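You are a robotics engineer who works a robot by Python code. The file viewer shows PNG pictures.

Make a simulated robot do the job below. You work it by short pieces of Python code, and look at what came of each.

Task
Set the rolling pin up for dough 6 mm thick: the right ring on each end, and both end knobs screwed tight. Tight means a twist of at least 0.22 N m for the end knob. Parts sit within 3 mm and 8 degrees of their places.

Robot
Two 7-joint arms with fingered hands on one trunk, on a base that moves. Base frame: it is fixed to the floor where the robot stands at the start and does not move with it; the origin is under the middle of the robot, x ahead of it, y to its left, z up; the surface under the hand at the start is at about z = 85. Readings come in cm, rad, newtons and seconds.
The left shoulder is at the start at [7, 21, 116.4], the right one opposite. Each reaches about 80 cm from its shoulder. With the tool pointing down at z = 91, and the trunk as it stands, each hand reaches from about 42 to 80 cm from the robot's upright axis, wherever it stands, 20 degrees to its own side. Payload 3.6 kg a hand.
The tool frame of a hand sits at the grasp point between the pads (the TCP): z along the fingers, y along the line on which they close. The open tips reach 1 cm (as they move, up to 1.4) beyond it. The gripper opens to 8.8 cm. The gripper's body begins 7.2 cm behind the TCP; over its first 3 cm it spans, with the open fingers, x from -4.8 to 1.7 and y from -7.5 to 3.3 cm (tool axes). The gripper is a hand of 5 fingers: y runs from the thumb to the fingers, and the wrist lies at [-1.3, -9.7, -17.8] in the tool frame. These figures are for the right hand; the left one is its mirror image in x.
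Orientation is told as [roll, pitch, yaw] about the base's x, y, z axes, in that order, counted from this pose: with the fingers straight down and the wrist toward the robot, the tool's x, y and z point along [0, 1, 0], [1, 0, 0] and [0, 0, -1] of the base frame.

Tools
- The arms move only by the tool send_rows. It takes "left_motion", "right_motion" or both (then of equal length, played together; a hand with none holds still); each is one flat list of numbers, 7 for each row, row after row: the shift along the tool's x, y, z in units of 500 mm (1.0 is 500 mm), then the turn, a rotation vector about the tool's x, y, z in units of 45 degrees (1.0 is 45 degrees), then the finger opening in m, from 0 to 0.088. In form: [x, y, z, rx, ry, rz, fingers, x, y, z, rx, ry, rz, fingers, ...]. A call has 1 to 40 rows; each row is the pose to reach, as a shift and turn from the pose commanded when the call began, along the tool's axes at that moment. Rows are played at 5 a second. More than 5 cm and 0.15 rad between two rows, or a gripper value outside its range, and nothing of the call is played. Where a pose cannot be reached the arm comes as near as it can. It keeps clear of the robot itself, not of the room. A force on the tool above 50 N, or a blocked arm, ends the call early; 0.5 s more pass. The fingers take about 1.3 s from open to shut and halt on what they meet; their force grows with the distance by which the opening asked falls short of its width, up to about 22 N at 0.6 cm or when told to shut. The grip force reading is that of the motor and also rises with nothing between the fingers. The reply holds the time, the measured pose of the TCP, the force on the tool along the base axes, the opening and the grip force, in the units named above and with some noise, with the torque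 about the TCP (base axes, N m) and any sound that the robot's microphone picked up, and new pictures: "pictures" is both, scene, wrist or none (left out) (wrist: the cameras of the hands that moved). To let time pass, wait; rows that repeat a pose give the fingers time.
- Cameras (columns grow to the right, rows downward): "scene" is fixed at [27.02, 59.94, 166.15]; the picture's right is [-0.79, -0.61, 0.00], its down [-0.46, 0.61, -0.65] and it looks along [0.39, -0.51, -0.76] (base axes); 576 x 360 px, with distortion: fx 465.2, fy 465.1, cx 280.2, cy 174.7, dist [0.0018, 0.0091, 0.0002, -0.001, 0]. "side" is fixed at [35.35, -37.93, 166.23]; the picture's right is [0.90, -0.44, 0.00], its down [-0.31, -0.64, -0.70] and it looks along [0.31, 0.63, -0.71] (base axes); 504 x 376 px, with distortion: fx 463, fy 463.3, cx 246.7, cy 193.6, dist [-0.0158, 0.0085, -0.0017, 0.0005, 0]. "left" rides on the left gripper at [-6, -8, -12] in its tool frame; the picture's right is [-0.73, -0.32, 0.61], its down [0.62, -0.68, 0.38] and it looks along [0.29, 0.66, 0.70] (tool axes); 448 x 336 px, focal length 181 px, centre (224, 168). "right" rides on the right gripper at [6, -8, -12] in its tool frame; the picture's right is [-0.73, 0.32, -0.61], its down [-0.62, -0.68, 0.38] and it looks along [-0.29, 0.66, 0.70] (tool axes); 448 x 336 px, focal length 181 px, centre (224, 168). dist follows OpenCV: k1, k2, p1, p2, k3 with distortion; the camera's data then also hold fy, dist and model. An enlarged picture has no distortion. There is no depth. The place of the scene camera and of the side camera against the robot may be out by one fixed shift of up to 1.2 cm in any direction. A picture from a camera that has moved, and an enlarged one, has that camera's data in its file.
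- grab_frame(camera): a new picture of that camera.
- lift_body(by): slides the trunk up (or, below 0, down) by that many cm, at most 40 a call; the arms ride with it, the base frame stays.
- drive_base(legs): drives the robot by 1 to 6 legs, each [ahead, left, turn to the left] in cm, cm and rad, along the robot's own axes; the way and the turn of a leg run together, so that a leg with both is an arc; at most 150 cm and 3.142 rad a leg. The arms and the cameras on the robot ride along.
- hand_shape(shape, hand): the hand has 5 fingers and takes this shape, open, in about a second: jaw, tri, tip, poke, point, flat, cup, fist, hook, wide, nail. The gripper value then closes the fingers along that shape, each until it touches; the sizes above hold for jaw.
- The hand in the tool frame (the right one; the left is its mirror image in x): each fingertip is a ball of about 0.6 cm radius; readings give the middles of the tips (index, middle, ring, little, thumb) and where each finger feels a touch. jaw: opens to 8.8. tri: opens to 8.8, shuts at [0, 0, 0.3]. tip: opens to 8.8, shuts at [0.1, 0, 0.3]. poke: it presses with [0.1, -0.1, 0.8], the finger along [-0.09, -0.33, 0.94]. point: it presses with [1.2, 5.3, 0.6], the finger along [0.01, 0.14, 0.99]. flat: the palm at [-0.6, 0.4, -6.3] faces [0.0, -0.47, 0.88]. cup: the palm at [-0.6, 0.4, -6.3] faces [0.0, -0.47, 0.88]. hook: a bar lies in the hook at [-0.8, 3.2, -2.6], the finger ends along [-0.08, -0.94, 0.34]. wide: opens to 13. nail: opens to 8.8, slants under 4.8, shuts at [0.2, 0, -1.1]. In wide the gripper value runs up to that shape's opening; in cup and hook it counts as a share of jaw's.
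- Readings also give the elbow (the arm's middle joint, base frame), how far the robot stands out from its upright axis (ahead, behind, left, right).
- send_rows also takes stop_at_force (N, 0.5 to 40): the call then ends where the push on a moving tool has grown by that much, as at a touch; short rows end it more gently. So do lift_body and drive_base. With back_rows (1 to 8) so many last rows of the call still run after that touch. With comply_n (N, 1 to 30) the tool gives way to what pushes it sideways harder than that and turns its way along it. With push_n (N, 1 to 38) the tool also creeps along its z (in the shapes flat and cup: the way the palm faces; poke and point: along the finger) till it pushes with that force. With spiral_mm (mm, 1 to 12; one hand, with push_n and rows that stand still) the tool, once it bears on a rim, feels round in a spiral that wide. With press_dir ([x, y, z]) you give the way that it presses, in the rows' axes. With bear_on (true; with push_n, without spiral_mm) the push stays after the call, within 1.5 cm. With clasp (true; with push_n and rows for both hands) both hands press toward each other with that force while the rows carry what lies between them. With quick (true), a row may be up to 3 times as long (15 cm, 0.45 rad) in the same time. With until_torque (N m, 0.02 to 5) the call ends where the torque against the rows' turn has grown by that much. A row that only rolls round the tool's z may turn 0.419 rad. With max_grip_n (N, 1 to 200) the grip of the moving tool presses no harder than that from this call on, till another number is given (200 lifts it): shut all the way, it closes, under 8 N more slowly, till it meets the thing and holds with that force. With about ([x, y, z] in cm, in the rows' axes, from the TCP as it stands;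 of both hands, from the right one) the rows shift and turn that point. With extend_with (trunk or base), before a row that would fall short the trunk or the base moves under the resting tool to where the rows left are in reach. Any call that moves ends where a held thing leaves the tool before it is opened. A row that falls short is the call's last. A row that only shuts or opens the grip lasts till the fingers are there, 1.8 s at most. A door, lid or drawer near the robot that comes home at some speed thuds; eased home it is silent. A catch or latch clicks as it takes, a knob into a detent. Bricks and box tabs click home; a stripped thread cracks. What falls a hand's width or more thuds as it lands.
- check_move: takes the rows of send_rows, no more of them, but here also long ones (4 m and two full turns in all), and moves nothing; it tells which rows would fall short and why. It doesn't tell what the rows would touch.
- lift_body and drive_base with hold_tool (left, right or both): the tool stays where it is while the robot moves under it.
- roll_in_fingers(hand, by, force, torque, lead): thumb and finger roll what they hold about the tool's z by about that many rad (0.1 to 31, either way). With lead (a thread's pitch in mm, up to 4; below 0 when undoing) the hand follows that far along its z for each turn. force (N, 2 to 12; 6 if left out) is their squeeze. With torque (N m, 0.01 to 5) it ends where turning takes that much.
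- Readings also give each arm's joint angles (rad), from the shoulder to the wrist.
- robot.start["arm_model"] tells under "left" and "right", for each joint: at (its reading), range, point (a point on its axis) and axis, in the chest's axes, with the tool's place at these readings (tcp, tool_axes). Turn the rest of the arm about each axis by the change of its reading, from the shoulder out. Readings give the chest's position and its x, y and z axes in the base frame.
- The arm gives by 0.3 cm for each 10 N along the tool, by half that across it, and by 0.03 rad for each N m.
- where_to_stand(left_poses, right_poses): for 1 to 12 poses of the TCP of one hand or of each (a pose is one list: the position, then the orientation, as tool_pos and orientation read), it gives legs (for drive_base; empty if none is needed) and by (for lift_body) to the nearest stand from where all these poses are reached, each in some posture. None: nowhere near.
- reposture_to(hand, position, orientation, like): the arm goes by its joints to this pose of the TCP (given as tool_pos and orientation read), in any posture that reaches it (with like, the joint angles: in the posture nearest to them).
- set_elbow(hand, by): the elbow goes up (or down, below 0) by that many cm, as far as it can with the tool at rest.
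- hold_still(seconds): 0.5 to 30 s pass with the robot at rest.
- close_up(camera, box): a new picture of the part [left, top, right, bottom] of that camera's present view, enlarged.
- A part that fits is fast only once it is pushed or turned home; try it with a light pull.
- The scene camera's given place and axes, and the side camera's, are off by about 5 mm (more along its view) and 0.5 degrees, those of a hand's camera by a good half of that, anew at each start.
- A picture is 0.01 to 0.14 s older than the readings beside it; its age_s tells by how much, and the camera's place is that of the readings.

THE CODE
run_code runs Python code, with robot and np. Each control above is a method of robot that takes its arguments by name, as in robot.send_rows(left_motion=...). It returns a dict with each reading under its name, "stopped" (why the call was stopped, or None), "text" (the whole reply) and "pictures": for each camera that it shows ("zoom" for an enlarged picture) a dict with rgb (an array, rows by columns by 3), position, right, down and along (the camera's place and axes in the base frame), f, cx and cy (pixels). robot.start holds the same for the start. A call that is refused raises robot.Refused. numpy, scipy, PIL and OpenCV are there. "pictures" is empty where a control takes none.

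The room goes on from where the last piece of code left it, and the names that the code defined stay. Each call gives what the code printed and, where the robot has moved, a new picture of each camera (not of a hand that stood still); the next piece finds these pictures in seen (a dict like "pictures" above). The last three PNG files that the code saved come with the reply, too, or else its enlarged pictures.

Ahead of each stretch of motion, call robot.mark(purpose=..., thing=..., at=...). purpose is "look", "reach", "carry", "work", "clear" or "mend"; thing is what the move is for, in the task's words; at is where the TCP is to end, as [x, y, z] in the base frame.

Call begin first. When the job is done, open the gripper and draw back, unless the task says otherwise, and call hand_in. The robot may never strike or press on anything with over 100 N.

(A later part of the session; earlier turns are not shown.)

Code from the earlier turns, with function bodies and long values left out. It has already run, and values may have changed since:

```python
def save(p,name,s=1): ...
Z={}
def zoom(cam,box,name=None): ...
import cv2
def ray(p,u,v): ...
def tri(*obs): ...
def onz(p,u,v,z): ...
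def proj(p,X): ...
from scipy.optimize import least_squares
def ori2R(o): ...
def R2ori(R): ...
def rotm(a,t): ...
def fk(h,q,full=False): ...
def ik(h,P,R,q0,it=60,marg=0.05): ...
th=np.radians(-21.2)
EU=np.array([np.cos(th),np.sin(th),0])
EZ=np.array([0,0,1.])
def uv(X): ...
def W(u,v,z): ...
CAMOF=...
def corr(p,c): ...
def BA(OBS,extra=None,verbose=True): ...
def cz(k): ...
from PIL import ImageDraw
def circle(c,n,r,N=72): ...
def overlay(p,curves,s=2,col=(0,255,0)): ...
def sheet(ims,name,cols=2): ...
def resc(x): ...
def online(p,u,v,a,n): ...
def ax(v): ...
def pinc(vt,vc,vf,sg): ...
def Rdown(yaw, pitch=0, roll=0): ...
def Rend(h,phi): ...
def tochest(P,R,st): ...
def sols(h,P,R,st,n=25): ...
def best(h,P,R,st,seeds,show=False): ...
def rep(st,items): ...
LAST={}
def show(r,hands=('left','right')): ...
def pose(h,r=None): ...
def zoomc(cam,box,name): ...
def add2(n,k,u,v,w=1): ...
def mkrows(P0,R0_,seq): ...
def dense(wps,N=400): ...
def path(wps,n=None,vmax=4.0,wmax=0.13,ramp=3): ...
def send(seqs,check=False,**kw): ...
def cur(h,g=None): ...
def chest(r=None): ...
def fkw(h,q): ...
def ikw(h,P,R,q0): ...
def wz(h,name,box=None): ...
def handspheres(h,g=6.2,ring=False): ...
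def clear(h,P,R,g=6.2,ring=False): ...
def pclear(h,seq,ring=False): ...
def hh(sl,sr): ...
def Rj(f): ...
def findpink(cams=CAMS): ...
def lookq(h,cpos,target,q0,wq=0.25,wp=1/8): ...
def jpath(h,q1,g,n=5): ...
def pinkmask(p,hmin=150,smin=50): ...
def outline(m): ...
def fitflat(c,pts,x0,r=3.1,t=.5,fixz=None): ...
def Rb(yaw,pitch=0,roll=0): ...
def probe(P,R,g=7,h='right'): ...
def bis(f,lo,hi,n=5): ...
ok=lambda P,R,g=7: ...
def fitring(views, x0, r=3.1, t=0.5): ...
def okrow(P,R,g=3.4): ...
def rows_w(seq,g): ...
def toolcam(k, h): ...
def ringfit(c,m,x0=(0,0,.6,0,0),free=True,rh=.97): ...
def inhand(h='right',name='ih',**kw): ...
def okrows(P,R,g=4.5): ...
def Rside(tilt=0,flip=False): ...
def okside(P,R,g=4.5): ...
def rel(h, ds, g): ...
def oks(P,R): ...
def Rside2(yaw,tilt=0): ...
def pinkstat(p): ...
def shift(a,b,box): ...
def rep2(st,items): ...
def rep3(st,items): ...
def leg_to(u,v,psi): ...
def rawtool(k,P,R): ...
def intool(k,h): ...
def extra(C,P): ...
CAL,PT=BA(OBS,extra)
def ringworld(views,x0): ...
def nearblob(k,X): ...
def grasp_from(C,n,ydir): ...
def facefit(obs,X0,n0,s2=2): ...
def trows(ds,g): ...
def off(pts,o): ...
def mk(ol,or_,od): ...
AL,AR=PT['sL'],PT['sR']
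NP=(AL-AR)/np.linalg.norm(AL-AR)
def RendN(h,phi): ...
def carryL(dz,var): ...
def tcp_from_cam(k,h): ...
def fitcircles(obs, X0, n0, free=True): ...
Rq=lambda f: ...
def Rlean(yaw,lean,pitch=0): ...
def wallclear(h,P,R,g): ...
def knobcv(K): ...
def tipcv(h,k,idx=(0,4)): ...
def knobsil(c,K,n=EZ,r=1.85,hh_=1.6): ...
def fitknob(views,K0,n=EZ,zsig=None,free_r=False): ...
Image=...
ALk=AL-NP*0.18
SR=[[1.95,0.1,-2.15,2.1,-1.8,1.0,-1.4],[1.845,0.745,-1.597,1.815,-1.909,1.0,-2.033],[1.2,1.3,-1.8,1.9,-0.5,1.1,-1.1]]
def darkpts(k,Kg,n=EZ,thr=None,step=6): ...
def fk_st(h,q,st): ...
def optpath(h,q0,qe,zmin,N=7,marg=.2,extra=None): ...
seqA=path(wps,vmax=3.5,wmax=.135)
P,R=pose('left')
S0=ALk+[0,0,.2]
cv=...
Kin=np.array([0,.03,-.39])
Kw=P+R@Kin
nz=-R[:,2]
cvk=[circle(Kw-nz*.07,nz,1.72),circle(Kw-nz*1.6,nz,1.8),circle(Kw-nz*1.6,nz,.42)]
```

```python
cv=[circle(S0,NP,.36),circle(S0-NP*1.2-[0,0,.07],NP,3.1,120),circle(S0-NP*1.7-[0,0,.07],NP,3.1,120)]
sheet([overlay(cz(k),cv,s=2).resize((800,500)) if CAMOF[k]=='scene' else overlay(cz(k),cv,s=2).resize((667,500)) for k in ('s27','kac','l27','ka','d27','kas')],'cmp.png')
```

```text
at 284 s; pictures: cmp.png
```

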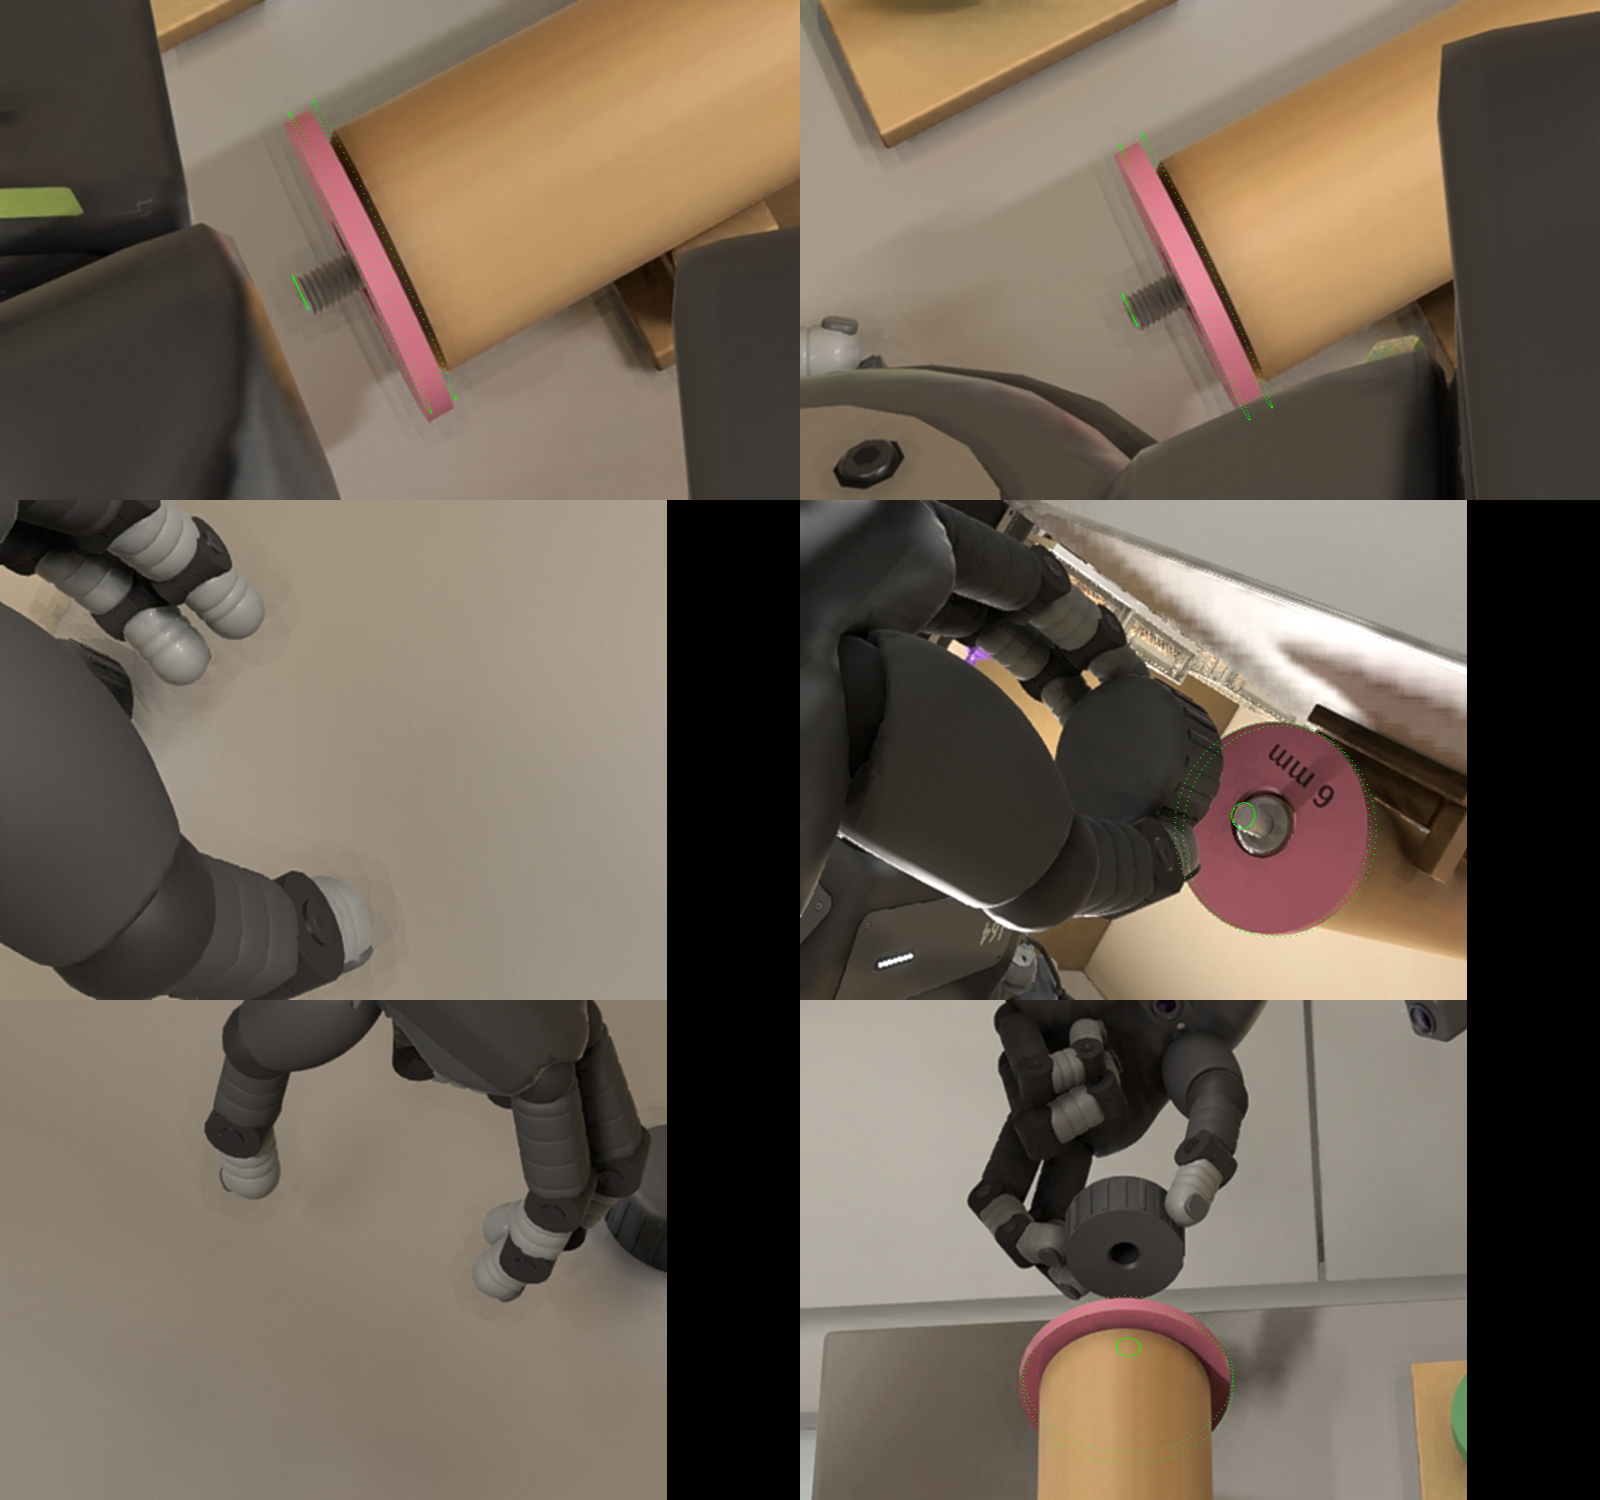

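View /workdir/runs/start0/cmp.png

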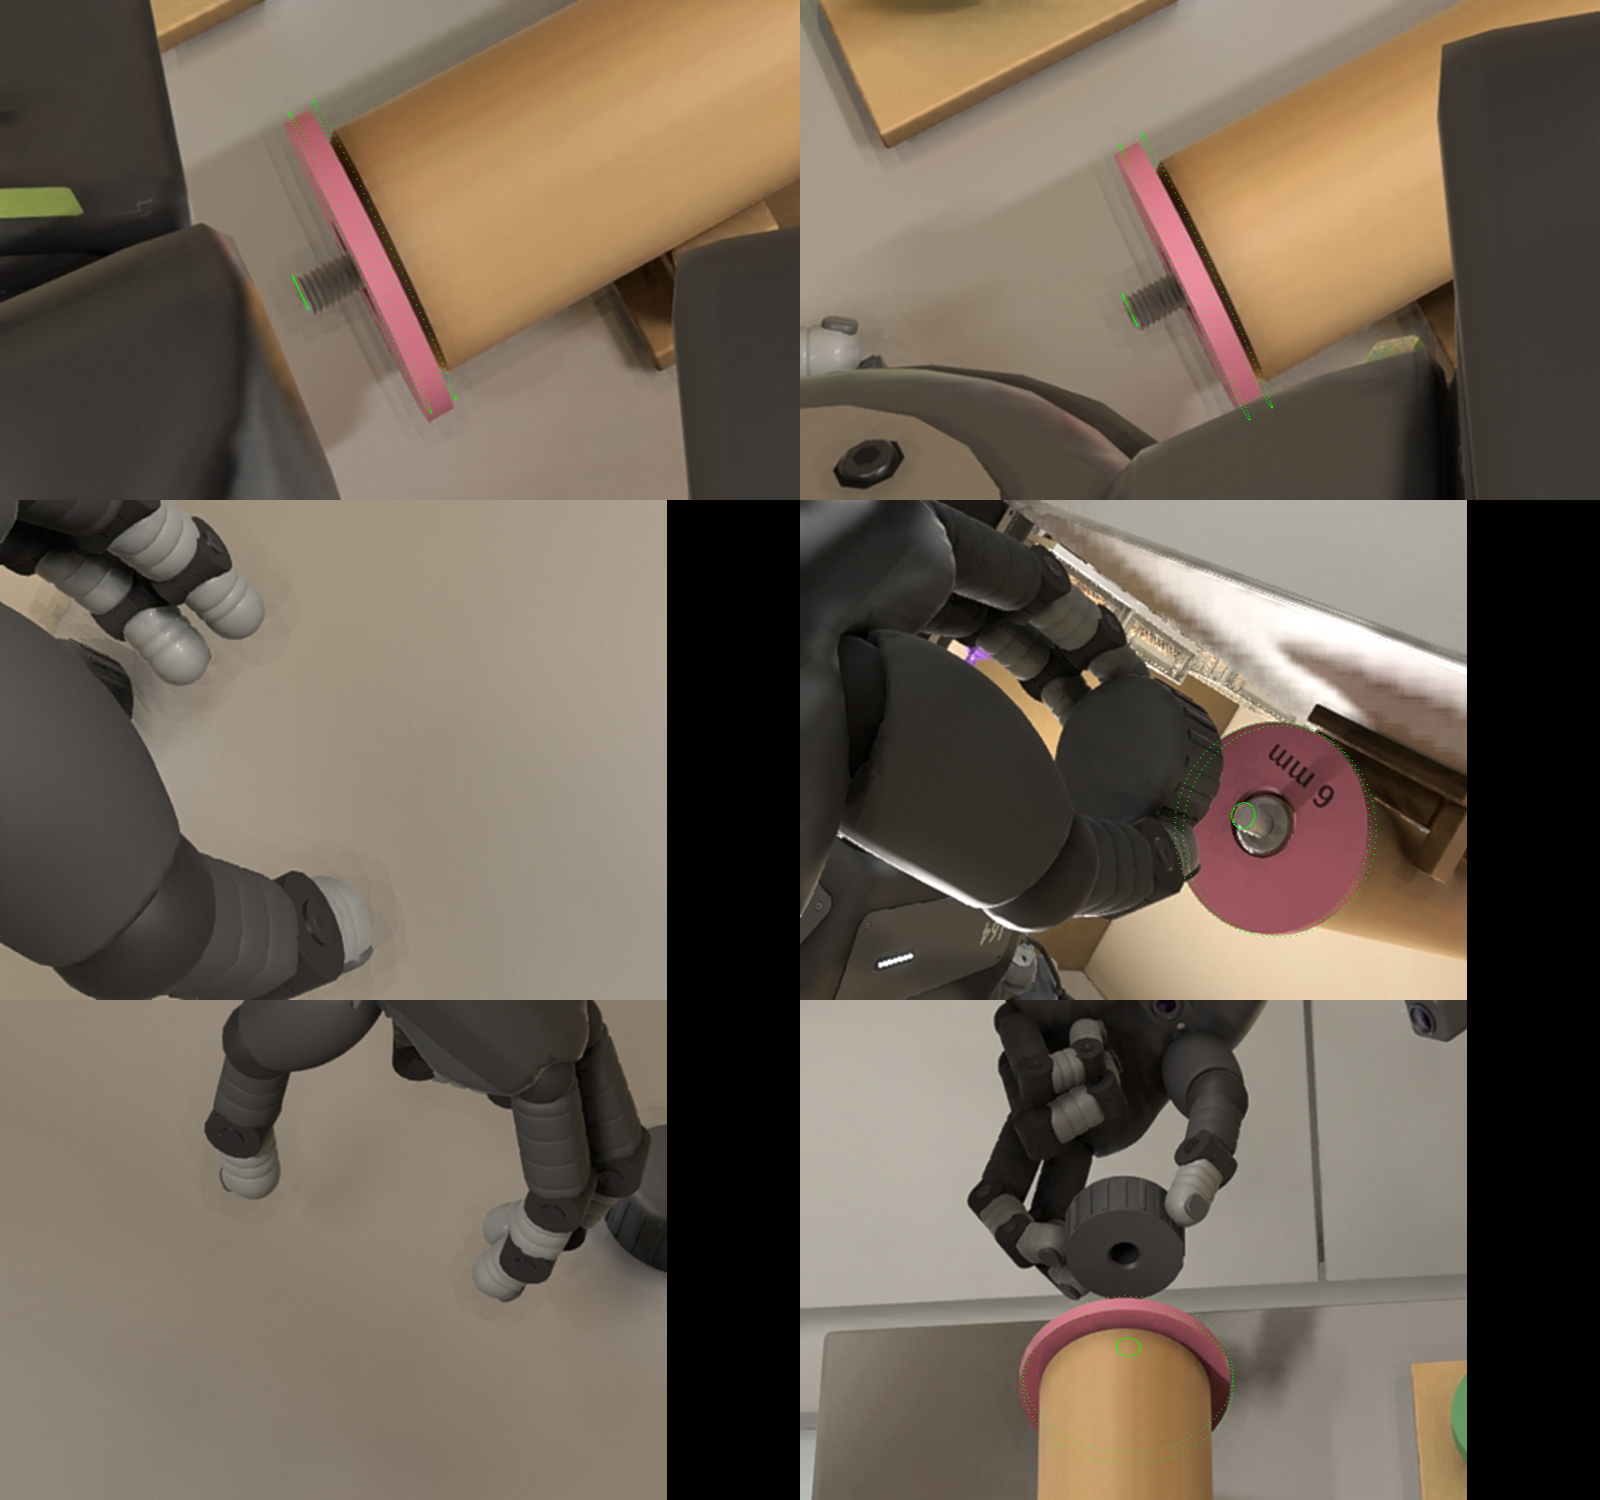

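```python
x,y,hd=LAST['r']['robot x, y, heading'];ST=(*uv([x,y,0])[:2],np.degrees(hd-th),LAST['r']['chest position'][2]);print(ST)
for pit in (0,6,12,20):
    for yaw in (0,):
        print(pit,best('right',W(41,45.5,89.3),Rdown(yaw,pit),ST,SR),best('right',W(40.5,45.5,98),Rdown(yaw,pit),ST,SR))
Rh=Rdown(-0.4,8);Pp=W(40.9,45.5,98)
q1=best('right',Pp,Rh,ST,SR)[1];q0=np.array(LAST['r']['right_joint angles'])
for f in np.linspace(0,1,11):
    P,R,pts=fk_st('right',q0+(q1-q0)*f,ST)
    print(round(f,1),np.round(uv(P),1),'elbow',np.round(uv(pts[3]),1),{k:round(float(v),1) for k,v in clear('right',P,R,3).items()})
print(np.degrees(np.arctan2(*(uv(NP)[:2]))))
```

```text
(np.float64(6.483290492810112), np.float64(53.63428142881973), np.float64(-20.969693721628587), 120.78)
0 (np.float64(0.27), array([ 1.84, -0.01, -2.29,  2.21, -2.49,  1.14, -0.91]), array([ 37., -19., 127.])) (np.float64(0.18), array([ 2.11,  0.06, -2.15,  2.33, -2.23,  1.07, -0.99]), array([ 34., -21., 135.]))
6 (np.float64(0.33), array([ 1.81,  0.05, -2.23,  2.16, -2.35,  1.08, -1.07]), array([ 37., -20., 126.])) (np.float64(0.24), array([ 2.1 ,  0.09, -2.12,  2.27, -2.07,  1.01, -1.14]), array([ 34., -21., 135.]))
12 (np.float64(0.37), array([ 1.79,  0.08, -2.18,  2.1 , -2.19,  1.04, -1.24]), array([ 37., -21., 126.])) (np.float64(0.31), array([ 2.07,  0.11, -2.1 ,  2.2 , -1.91,  0.97, -1.31]), array([ 34., -22., 134.]))
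20 (np.float64(0.41), array([ 1.77,  0.1 , -2.14,  2.01, -1.97,  1.  , -1.44]), array([ 37., -22., 125.])) (np.float64(0.41), array([ 2.02,  0.14, -2.05,  2.1 , -1.7 ,  0.99, -1.53]), array([ 35., -23., 133.]))
0.0 [ 51.   30.9 101.4] elbow [ 21.5   6.6 128.6] {'table': 12.4, 'board': 16.1, 'pin': 9.4, 'stamps': 13.6}
0.1 [ 47.4  17.4 104.5] elbow [ 12.3   3.7 132. ] {'table': 16.3, 'board': 28.9, 'pin': 18.8, 'stamps': 12.7}
0.2 [ 41.9   9.6 105.5] elbow [  3.6   2.4 130.7] {'table': 17.4, 'board': 37.1, 'pin': 25.3, 'stamps': 13.7}
0.3 [ 38.2   8.3 103.8] elbow [ -2.1   2.  125.5] {'table': 15.2, 'board': 38.4, 'pin': 25.8, 'stamps': 11.7}
0.4 [ 38.3  12.8 101.4] elbow [ -3.    1.9 118.4] {'table': 12.2, 'board': 33.4, 'pin': 20.7, 'stamps': 8.6}
0.5 [ 41.   21.5 100.9] elbow [  1.1   2.2 112.3] {'table': 11.1, 'board': 24.7, 'pin': 12.4, 'stamps': 8.1}
0.6 [ 43.1  32.4 102.4] elbow [  8.8   3.1 109.5] {'table': 12.5, 'board': 17.0, 'pin': 7.6, 'stamps': 13.8}
0.7 [ 42.5  42.6 103.8] elbow [ 17.8   5.1 111.3] {'table': 14.8, 'board': 14.8, 'pin': 7.9, 'stamps': 21.9}
0.8 [ 40.1  49.3 102.9] elbow [ 25.6   8.7 117.3] {'table': 15.4, 'board': 15.3, 'pin': 8.6, 'stamps': 29.5}
0.9 [38.9 50.3 99.9] elbow [ 30.2  14.2 125.9] {'table': 12.9, 'board': 13.8, 'pin': 6.1, 'stamps': 32.1}
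1.0 [40.9 45.5 97.9] elbow [ 30.7  21.5 134.8] {'table': 11.8, 'board': 11.4, 'pin': 5.1, 'stamps': 30.3}
0.3717609821218401
at 284 s; pictures: none, as the robot has not moved
```

```python
PH=W(40.96,45.5,89.55)
robot.mark(purpose='reach',thing='rolling pin',at=[float(x) for x in PH])
r=robot.reposture_to(hand='right',position=[float(x) for x in Pp],orientation=[float(x) for x in R2ori(Rh)],like=[float(x) for x in q1]);show(r)
zoomc('right',[130,90,330,300],'rb')
bar=[circle(AR+NP*k+[0,0,.2],NP,2.5) for k in (1.55,8,14,20,31.5)]
overlay(cz('rb'),bar).save('rb_o.png')
```

```text
t 290.0 stopped None base [25.44, 47.66, -0.736] chest z 120.83
left uvz [41.04 70.37 89.47] F [-0.2  0.2  0.4] Tq [ 0.   -0.01  0.  ] open 3.02 grip 5.4 q [1.176, 1.524, -2.089, 1.775, -0.346, 1.269, -1.218] elbow [ 34.  98. 118.]
right uvz [40.78 45.61 97.93] F [ 0.5  0.3 -1.6] Tq [-0.03  0.01  0.01] open 1.23 grip 0.1 q [2.061, 0.119, -2.087, 2.25, -2.023, 1.033, -1.21] elbow [ 31.  21. 134.]
   left_touch [[-0.73, 1.62, 0.35], [0.62, 1.68, 0.25], None, None, [-0.12, -1.66, 0.26]]
at 290 s; pictures: scene, right, side, rb_o.png
```

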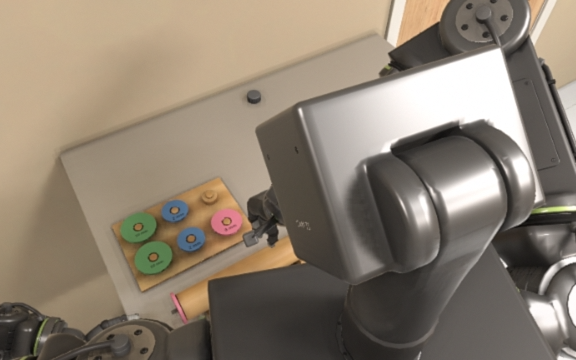

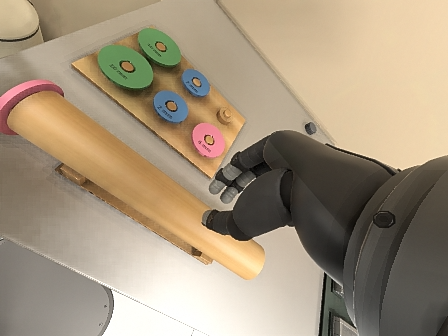

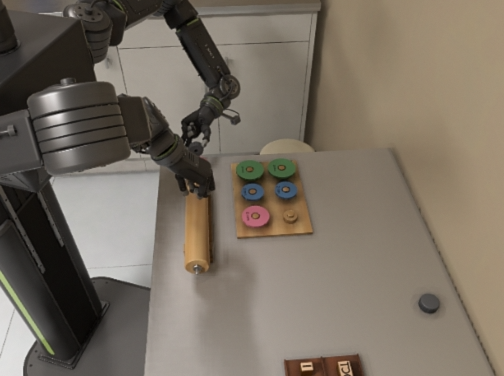

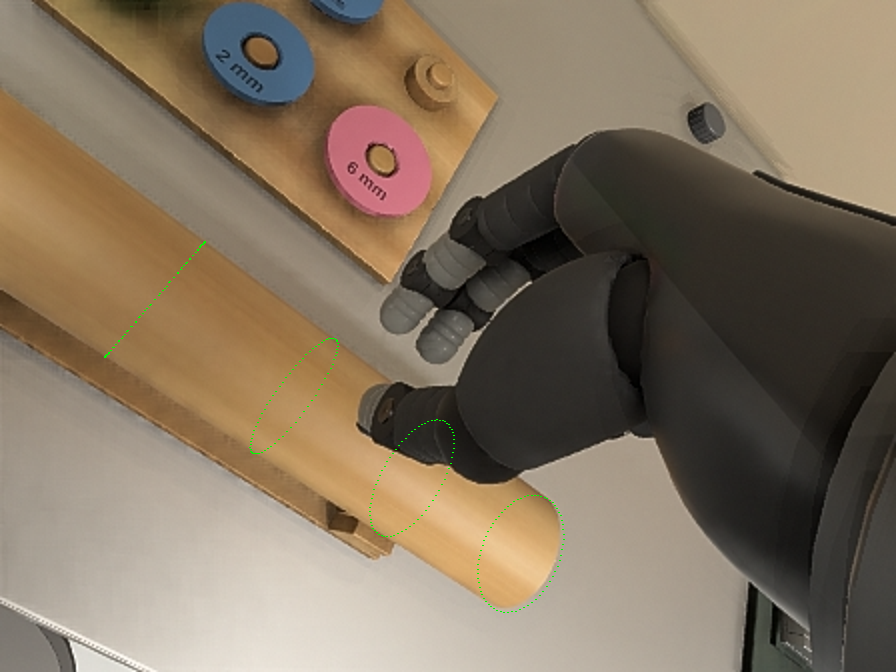

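```python
P0,R0_=pose('right')
PH=W(40.97,45.5,89.35)-Rh[:,2]*.3
seq=path([(P0,R0_,1.3),(P0-[0,0,1.0],Rh,4.5),(PH-Rh[:,2]*4.5,Rh,6.8),(PH,Rh,6.8)],n=10)
for P,R,g in seq: print(np.round(uv(P),1),round(g,1),round(clear('right',P,R,g)['pin'],2))
r=send({'right':seq},stop_at_force=4)
zoomc('right',[150,130,270,270],'rc');print(r['right_fingertips'])
overlay(cz('rc'),bar+tipcv('right','rc',(0,1,4))).save('rc_o.png')
```

```text
[40.8 45.6 97.6] 2.2 4.83
[40.8 45.6 97. ] 4.3 4.3
[41.  45.6 96. ] 5.3 3.58
[41.5 45.5 94.9] 6.1 3.14
[41.6 45.5 93.8] 6.8 2.68
[41.6 45.5 92.7] 6.8 1.82
[41.5 45.5 91.6] 6.8 1.15
[41.3 45.5 90.5] 6.8 0.83
[41.1 45.5 89.9] 6.8 0.81
[41.  45.5 89.6] 6.8 0.73
t 293.9 stopped None base [25.44, 47.66, -0.736] chest z 120.5
right uvz [41.13 45.47 89.85] F [-0.4  0.2 -0.4] Tq [ 0.02  0.04 -0.03] open 6.7 grip 0.0 q [1.751, 0.119, -2.138, 2.166, -2.292, 1.15, -1.189] elbow [ 33.  19. 125.]
   left_touch [[-0.64, 1.73, 0.27], [0.62, 1.65, 0.3], None, None, [-0.05, -1.64, 0.24]]
   right joints allow a turn about the tool's z of [1.396, -1.222]
[[0.67, 4.0, 0.31], [-0.76, 3.9, 0.44], [-2.08, -0.61, -4.73], [-2.99, -0.66, -5.26], [-0.06, -4.11, 0.17]]
at 294 s; pictures: scene, right, side, rc_o.png
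```

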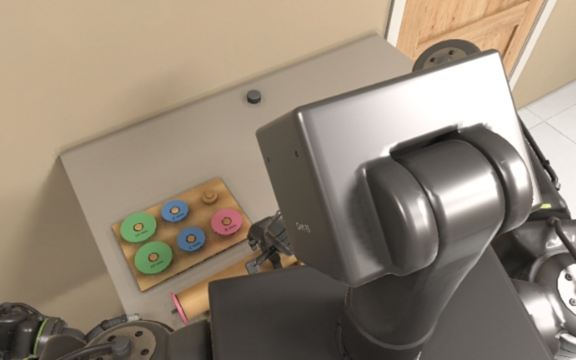

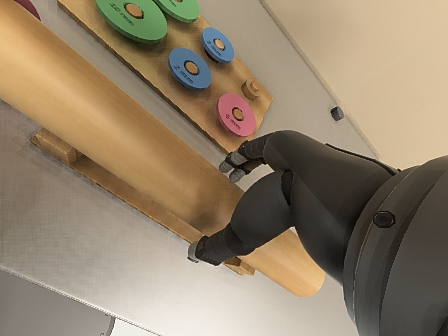

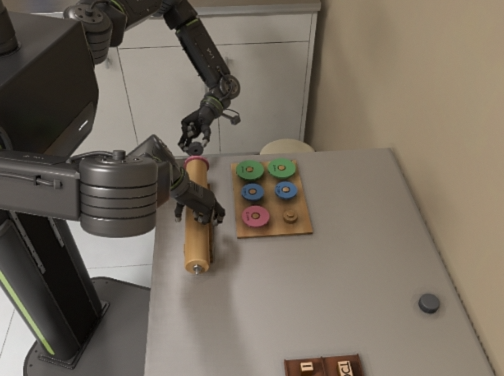

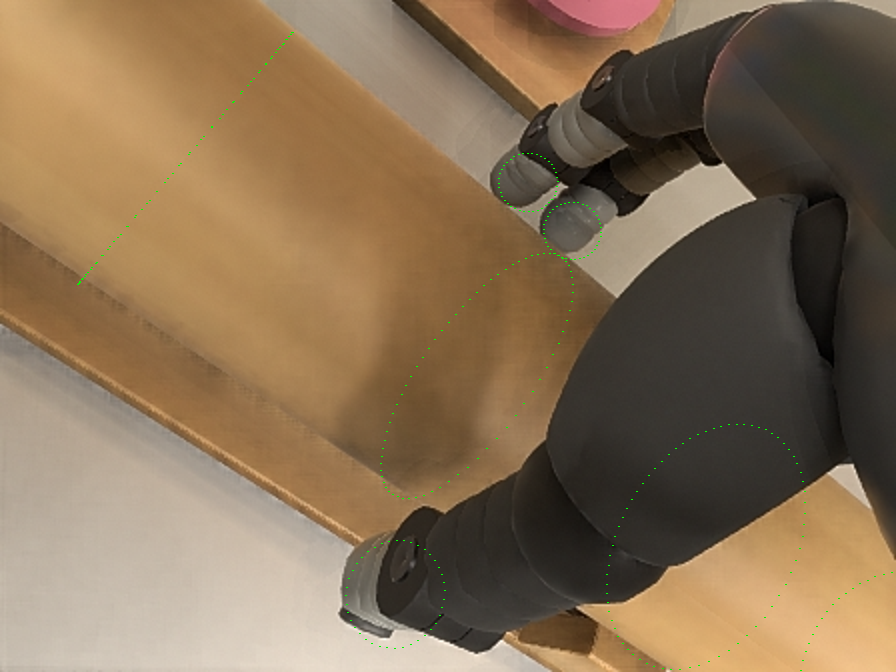

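```python
zoomc('right',[60,70,230,260],'rd');c=cz('rd')
Pc,Rc=tcp_from_cam('rd','right') if isinstance(tcp_from_cam('rd','right'),tuple) else (tcp_from_cam('rd','right'),pose('right')[1])
print('tcp now',uv(Pc))
def barrelfit(c,vs,A0,show=True):
    from scipy.ndimage import map_coordinates,gaussian_filter
    im=c['rgb'].astype(float);s=gaussian_filter((im[...,0]-im[...,2])/(im[...,0]+im[...,2]+20),.8);g=gaussian_filter(im.mean(2),.8)
    out=[]
    for v in vs:
        C=A0+NP*v;w=C-c['position'];w-=NP*(w@NP);D=np.linalg.norm(w);w/=D;n=np.cross(NP,w)
        for sg in(1,-1):
            a=np.arcsin(2.5/D);E=C+2.5*(sg*n*np.cos(a)-w*np.sin(a))
            p0,p1=proj(c,np.array([E,E+sg*n*.1]));e=(p1-p0)/np.linalg.norm(p1-p0);t=np.arange(-9,9,.25)
            xs=p0[0]+e[0]*t;ys=p0[1]+e[1]*t
            if xs.min()<1 or ys.min()<1 or xs.max()>s.shape[1]-2 or ys.max()>s.shape[0]-2: continue
            d=np.abs(np.gradient(map_coordinates(s,[ys,xs],order=1)))*300+np.abs(np.gradient(map_coordinates(g,[ys,xs],order=1)));i=d.argmax();out.append((xs[i],ys[i]))
    return np.array(out)
A0=AR+[0,0,.2]
pts=barrelfit(c,np.arange(17,26,.7),A0)
def f(x):
    C=A0+EU*x[0]+EZ*x[1];o=[]
    for u,v in pts:
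        O,d=ray(c,u,v);n=np.cross(d,NP);n/=np.linalg.norm(n);o.append(abs((C-O)@n)-2.5)
    return o
s=least_squares(f,[0,0],loss='soft_l1',f_scale=.02);print(s.x,np.round(s.fun,2))
Cb=A0+EU*s.x[0]+EZ*s.x[1]+NP*14;print(uv(Cb),'in tool',Rc.T@(Cb-Pc))
im=overlay(c,bar);d=ImageDraw.Draw(im)
for x,y in pts*2+.5:d.ellipse([x-2,y-2,x+2,y+2],outline=(255,0,0))
im.save('rd_o.png')
```

```text
tcp now [41.169 45.558 89.665]
[ 0.175 -0.219] [-0.13  0.03 -0.01  0.02  0.12  0.02  0.   -0.01 -0.03 -0.01  0.   -0.   -0.   -0.   -0.    0.01  0.   -0.01  0.   -0.01  0.01 -0.    0.   -0.
  0.01  0.  ]
[41.139 45.514 89.074] in tool [-0.044  0.056  0.589]
at 294 s; pictures: rd_o.png
```

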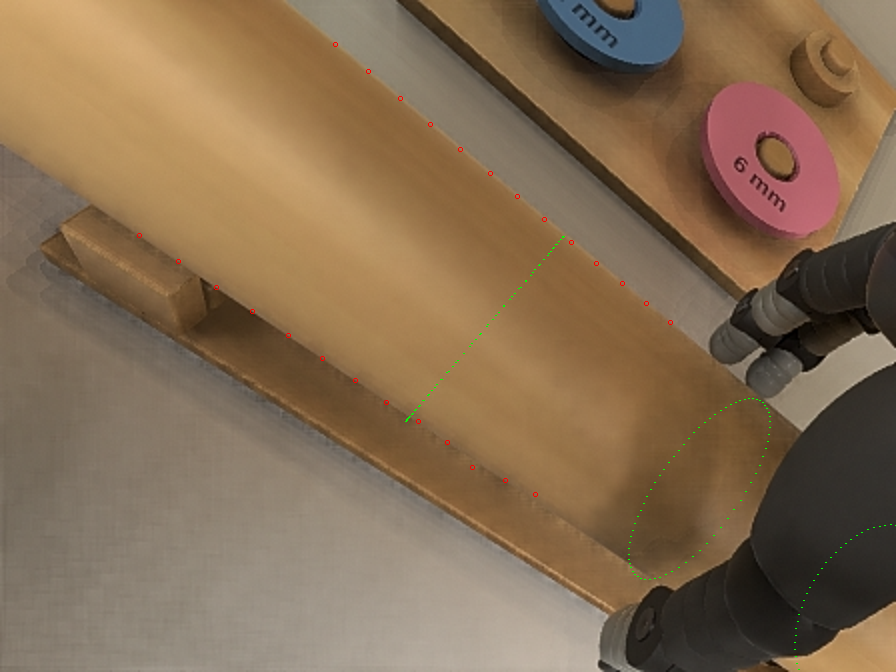

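```python
robot.mark(purpose='work',thing='rolling pin',at=[float(x) for x in PH])
r=robot.send_rows(right_motion=trows([[0,0,0]],5.4)+trows([[0,0,0]],4.9)+trows([[0,0,0]]*4,3.6),max_grip_n=200);show(r);print(r['right_fingertips'])
zoomc('left',[235,183,302,252],'kb2');zoomc('side',[178,135,216,175],'kbs2');zoomc('scene',[160,288,195,322],'kbc2')
overlay(cz('kb2'),cv).save('kb_o.png');overlay(cz('kbs2'),cv+cvk).save('kbs_o.png');overlay(cz('kbc2'),cv).save('kbc_o.png')
```

```text
t 296.4 stopped None base [25.44, 47.66, -0.736] chest z 120.5
left uvz [41.05 70.38 89.47] F [-0.3  0.3  0.6] Tq [0.   0.   0.04] open 3.02 grip 4.7 q [1.182, 1.532, -2.084, 1.784, -0.351, 1.271, -1.21] elbow [ 34.  98. 118.]
right uvz [41.01 45.4  89.65] F [ 0.7 -0.2  0.3] Tq [-0.04 -0.03 -0.03] open 4.07 grip 16.8 q [1.749, 0.119, -2.138, 2.166, -2.293, 1.152, -1.187] elbow [ 33.  20. 124.]
   left_mean force [0.26, 0.05, -0.3]
   left_touch [[-0.7, 1.77, 0.27], [0.64, 1.69, 0.27], None, None, [-0.1, -1.74, 0.27]]
   right_mean force [0.0, 0.1, -0.01]
   right_touch [[0.69, 2.5, 0.31], [-0.64, 2.44, 0.29], None, None, [0.0, -2.4, 0.33]]
   right joints allow a turn about the tool's z of [1.396, -1.222]
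[[0.69, 2.9, 0.32], [-0.63, 2.94, 0.32], [-2.15, -0.48, -5.39], [-2.99, -0.46, -5.94], [-0.04, -2.78, 0.36]]
at 296 s; pictures: scene, right, side, kb_o.png, kbs_o.png, kbc_o.png
```

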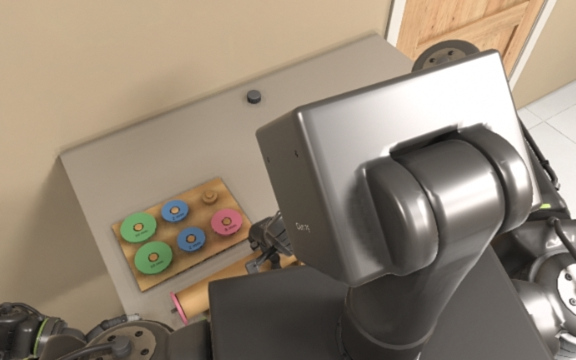

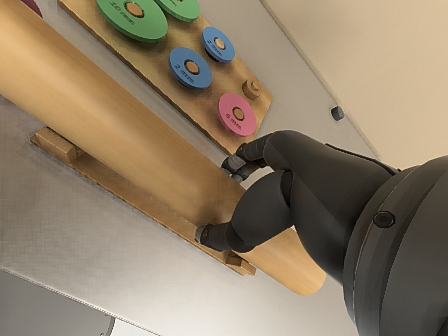

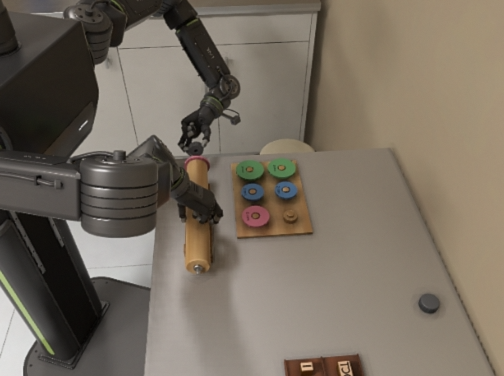

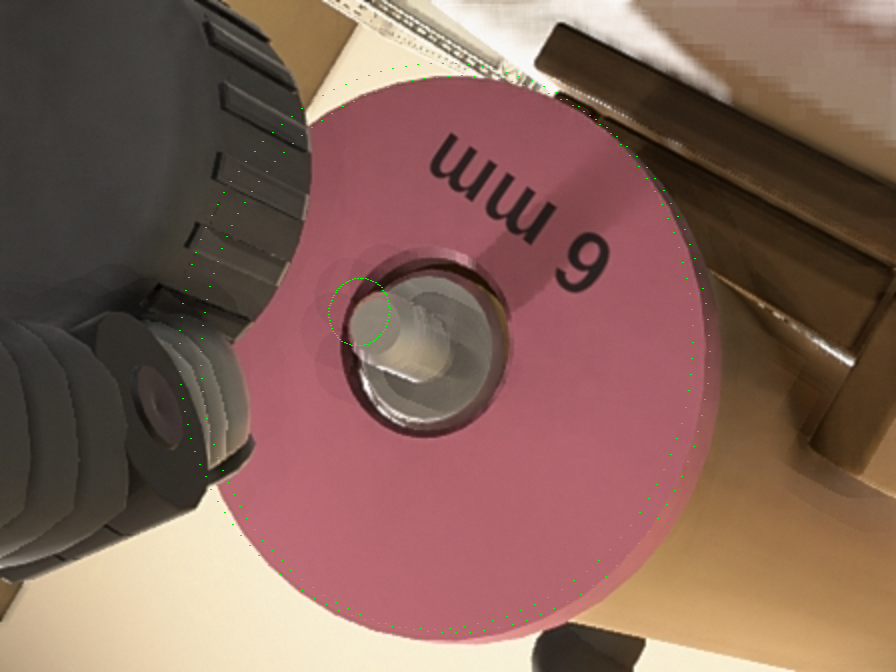

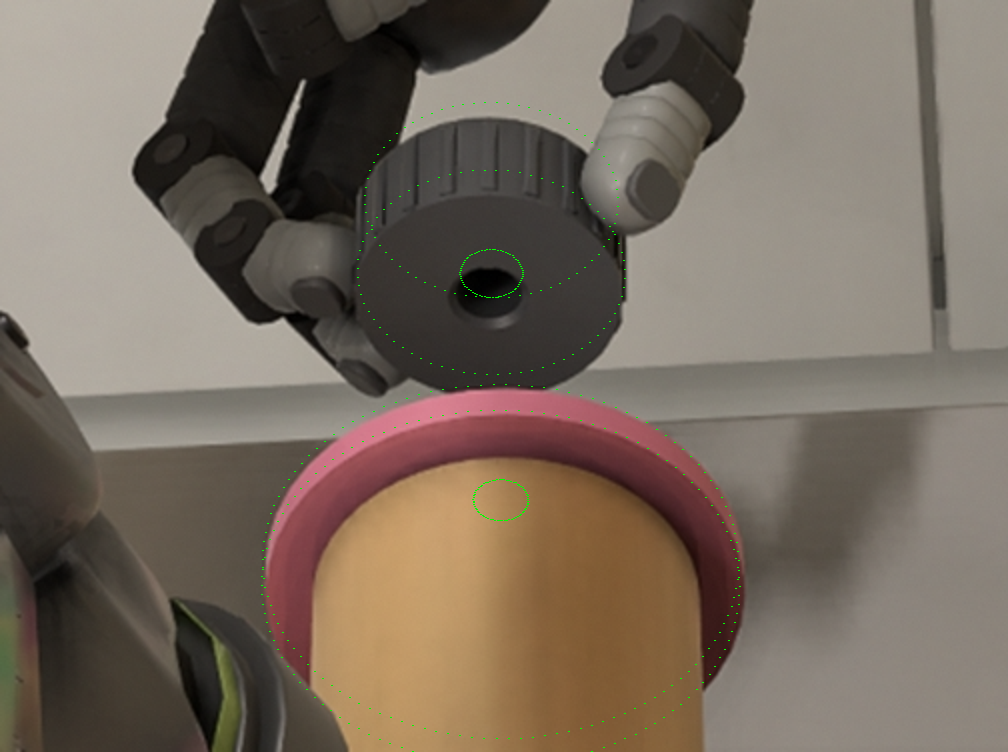

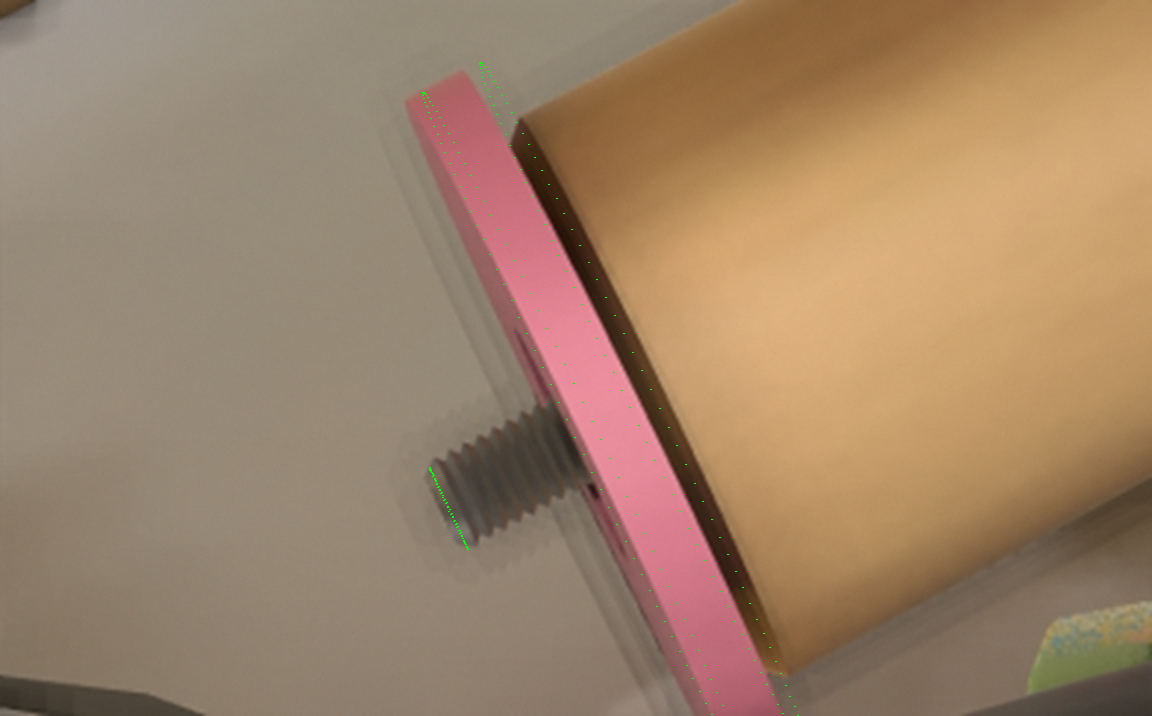

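```python
from scipy.ndimage import map_coordinates,gaussian_filter
def edgepts(c,curve,sel=None,w=7,chan=None,sg=.8):
    im=c['rgb'].astype(float);ch=[gaussian_filter(im[...,i],sg) for i in range(3)]
    q=proj(c,curve);out=[]
    for i in range(len(q)):
        t=q[(i+1)%len(q)]-q[i-1]
        if np.linalg.norm(t)<1e-6: continue
        t/=np.linalg.norm(t);e=np.array([t[1],-t[0]]);s=np.arange(-w,w+.01,.25);xs=q[i,0]+e[0]*s;ys=q[i,1]+e[1]*s
        if xs.min()<1 or ys.min()<1 or xs.max()>im.shape[1]-2 or ys.max()>im.shape[0]-2: continue
        if sel is not None and not sel(*(q[i]*2)): continue
        d=np.sqrt(sum(np.gradient(map_coordinates(a,[ys,xs],order=1))**2 for a in ch));j=d.argmax()
        if 0<j<len(s)-1: out.append(((xs[j]+.25)*2,(ys[j]+.25)*2))
    return np.array(out)
def dots(im,pts,col=(255,0,0)):
    d=ImageDraw.Draw(im)
    for x,y in pts:d.ellipse([x-2,y-2,x+2,y+2],outline=col)
    return im
def cylsil(c,C,n,r,t): return cv2.convexHull(proj(c,np.r_[circle(C,n,r,180),circle(C-n*t,n,r,180)]).astype('float32'))
def pinkpts(c,sel,step=8):
    m=cv2.morphologyEx(pinkmask(c),cv2.MORPH_OPEN,np.ones((3,3),'uint8'));o=outline(m)[::step];cen=o.mean(0)
    o=o+.5*(o-cen)/np.linalg.norm(o-cen,axis=1)[:,None];o=(o+.25)*2;return np.array([p for p in o if sel(*p)])
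def fitcyl(views,C0,n,r,t):
    def f(x):
        o=[]
        for c,pts in views:
            H=cylsil(c,x,n,r,t);sc=np.linalg.norm(x-c['position'])/c['f'];o+=[cv2.pointPolygonTest(H,(u/2-.25,v/2-.25),True)*sc for u,v in pts]
        return np.array(o)
    s=least_squares(lambda d:f(C0+d-10),np.full(3,10.),diff_step=1e-3,loss='soft_l1',f_scale=.03);return C0+s.x-10,round(float(np.sqrt(np.mean(s.fun**2))),3)
c=cz('kb2');pp=pinkpts(c,lambda x,y:x>330 or y>500)
Cr,e=fitcyl([(c,pp)],S0-NP*1.2,NP,3.1,.5);print('ring face',uv(Cr),e)
O,d=ray(c,374.5/2-.25,326/2-.25);St=O+d*((Cr+NP*1.1-O)@NP)/(d@NP);print('stud tip',uv(St))
O,d=ray(c,431/2-.25,349/2-.25);print('collar',uv(O+d*((Cr-NP*.15-O)@NP)/(d@NP)))
dots(overlay(c,[circle(Cr,NP,3.1,120),circle(Cr-NP*.5,NP,3.1,120),circle(St,NP,.36),circle(St-NP*1.25,NP,.9)]),pp).save('a.png')
zoomc('left',[205,165,265,230],'kk');P,R=pose('left');Kw=P+R@Kin;nz=-R[:,2]
overlay(cz('kk'),[circle(Kw-nz*.07,nz,1.72),circle(Kw-nz*1.6,nz,1.85)]+tipcv('left','kk',(0,1,4))).save('b.png')
```

```text
ring face [40.995 63.173 89.312] 0.039
stud tip [41.081 64.273 89.364]
collar [41.137 63.022 89.339]
at 296 s; pictures: a.png, b.png
```

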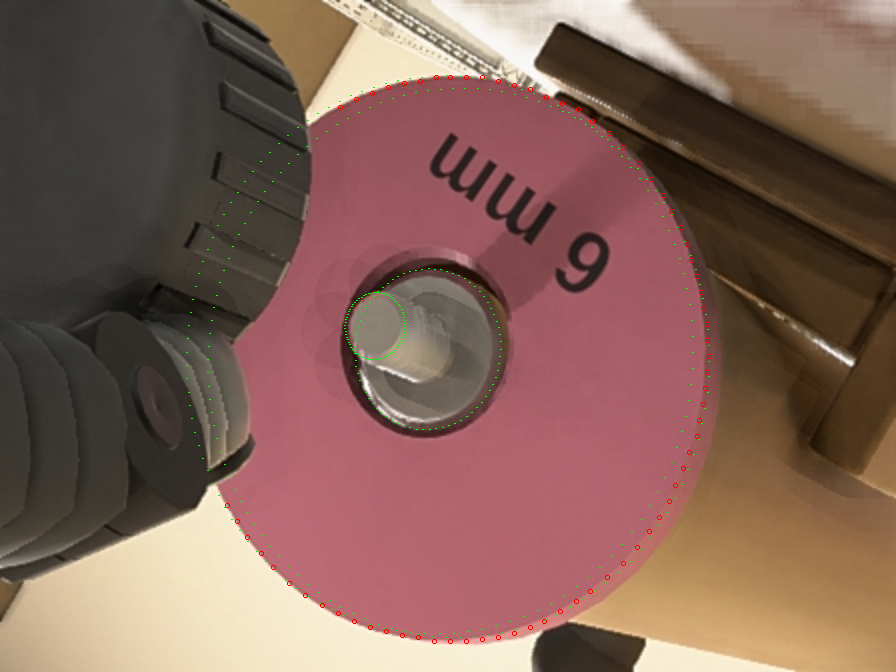

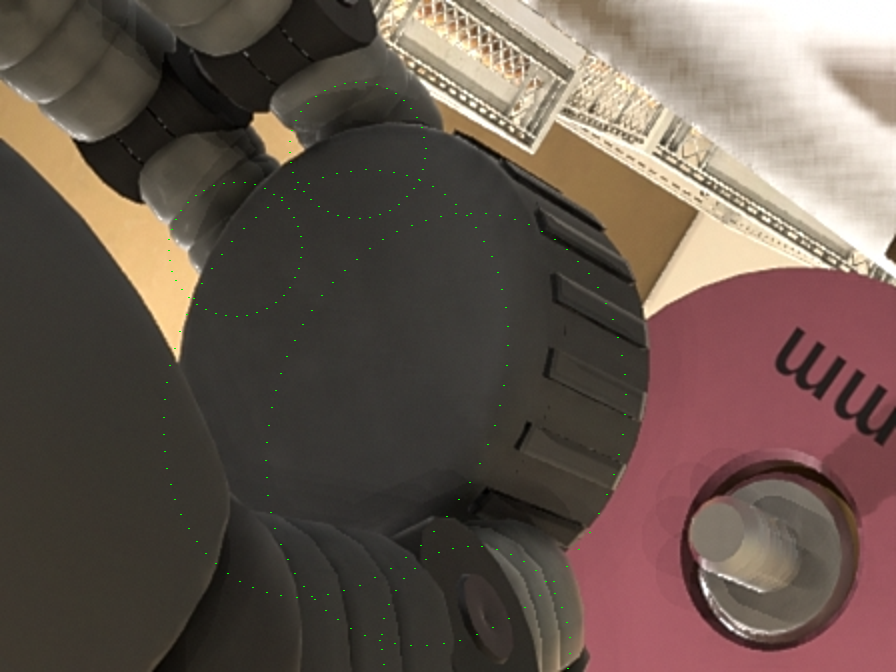

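```python
print(CAL)
def tcam(k,h):
    c=cz(k);o=tcp_from_cam(k,h);return c,o
print(tcp_from_cam('kk','left'),pose('left'))
```

```text
{'scene': array([-0.293,  0.717,  0.273, -0.009,  0.003,  0.006]), 'side': array([-0.298,  0.231,  0.417,  0.001, -0.   ,  0.001]), 'left': array([ 0.005,  0.052,  0.155, -0.006, -0.003, -0.004]), 'right': array([-0.055, -0.091,  0.136,  0.004,  0.005,  0.001])}
(array([63.751, 50.711, 89.226]), array([[-0.407, -0.834, -0.372],
       [ 0.16 ,  0.336, -0.928],
       [ 0.899, -0.437, -0.003]])) (array([63.72, 50.77, 89.47]), array([[-0.404, -0.835, -0.373],
       [ 0.161,  0.336, -0.928],
       [ 0.9  , -0.435, -0.002]]))
at 296 s; pictures: none, as the robot has not moved
```

```python
for k in ('ka','kb','kb2','kk'): print(k,np.round(uv(tcp_from_cam(k,'left')[0]),2))
L=[]
for i in range(8):
    zoomc('left',[205,165,305,255],'tmp');p,R=tcp_from_cam('tmp','left');L.append(uv(p))
print(np.round(L,2),np.mean(L,0),np.std(L,0))
r=robot.grab_frame(camera='left');print(r['text'][:600])
```

```text
ka [41.09 70.37 89.22]
kb [41.09 70.37 89.22]
kb2 [41.1  70.33 89.23]
kk [41.1  70.33 89.23]
[[41.1  70.33 89.23]
 [41.1  70.33 89.23]
 [41.1  70.33 89.23]
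 [41.1  70.33 89.23]
 [41.1  70.33 89.23]
 [41.1  70.33 89.23]
 [41.1  70.33 89.23]
 [41.1  70.33 89.23]] [41.098 70.332 89.226] [0. 0. 0.]
taken
at 296 s; pictures: 417_zoom.png, 418_zoom.png, 419_zoom.png
```

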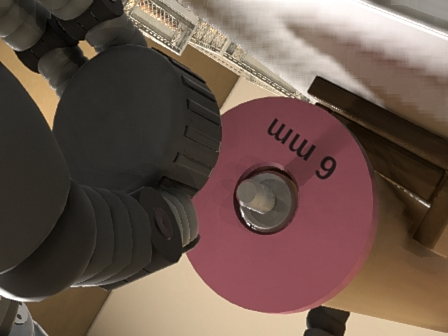

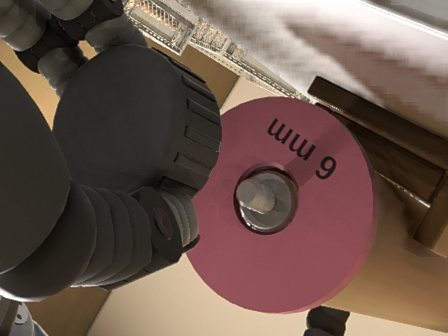

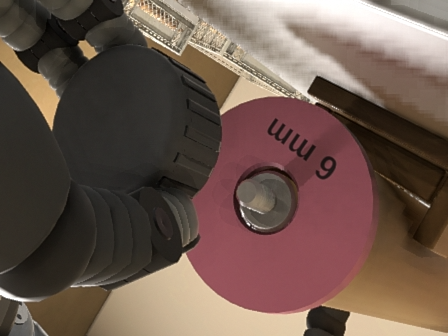

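```python
def tipcv2(h,k,idx=(0,1,4)):
    P,R=tcp_from_cam(k,h);t=np.array(LAST['r'][h+'_fingertips']);return [circle(P+R@t[i],P+R@t[i]-cz(k)['position'],.7 if i==4 else .6,40) for i in idx]
c=cz('kb2');C=S0-NP*1.1+EU*.15
for it in range(2):
    pp=edgepts(c,circle(C,NP,3.1,90),lambda x,y:(x>335 or y>510) and not(x>560 and y<260),w=5)
    C,nr,e=fitcircles([(c,3.1,0,pp)],C,NP,free=False)
print('ring face',uv(C),e);C2,nr,e=fitcircles([(c,3.1,0,pp)],C,NP,free=True);print('free',uv(C2),uv(nr),e)
O,d=ray(c,374.5/2-.25,326/2-.25);St=O+d*((C+NP*1.12-O)@NP)/(d@NP);print('stud tip',uv(St))
dots(overlay(c,[circle(C,NP,3.1,120),circle(C-NP*.5,NP,3.1,120),circle(St,NP,.36),circle(St-NP*1.25,NP,.9)]),pp).save('a.png')
c=cz('kk');P,R=tcp_from_cam('kk','left');Kw=P+R@Kin;nz=-R[:,2]
H=knobsil(c,Kw,nz)[:,0];sil=np.array([c['position']+ray(c,u,v)[1]*15 for u,v in H])
pk=edgepts(c,sil,lambda x,y:(y<350 or (x>590 and y<520)),w=10)
Kf2=fitknob([(c,pk)],Kw,nz);print('knob top in tool',R.T@(Kf2-P))
dots(overlay(c,[circle(Kf2-nz*.07,nz,1.72),circle(Kf2-nz*1.6,nz,1.85)]+tipcv2('left','kk')),pk).save('b.png')
```

```text
ring face [41.175 63.335 89.271] 0.028
free [41.209 63.384 89.261] [-0.012  1.     0.005] 0.026
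stud tip [41.182 64.455 89.344]
knob [41.041 70.797 89.102] r,h [1.85 1.6 ] rms 0.017
knob top in tool [-0.085  0.111 -0.464]
at 296 s; pictures: a.png, b.png
```

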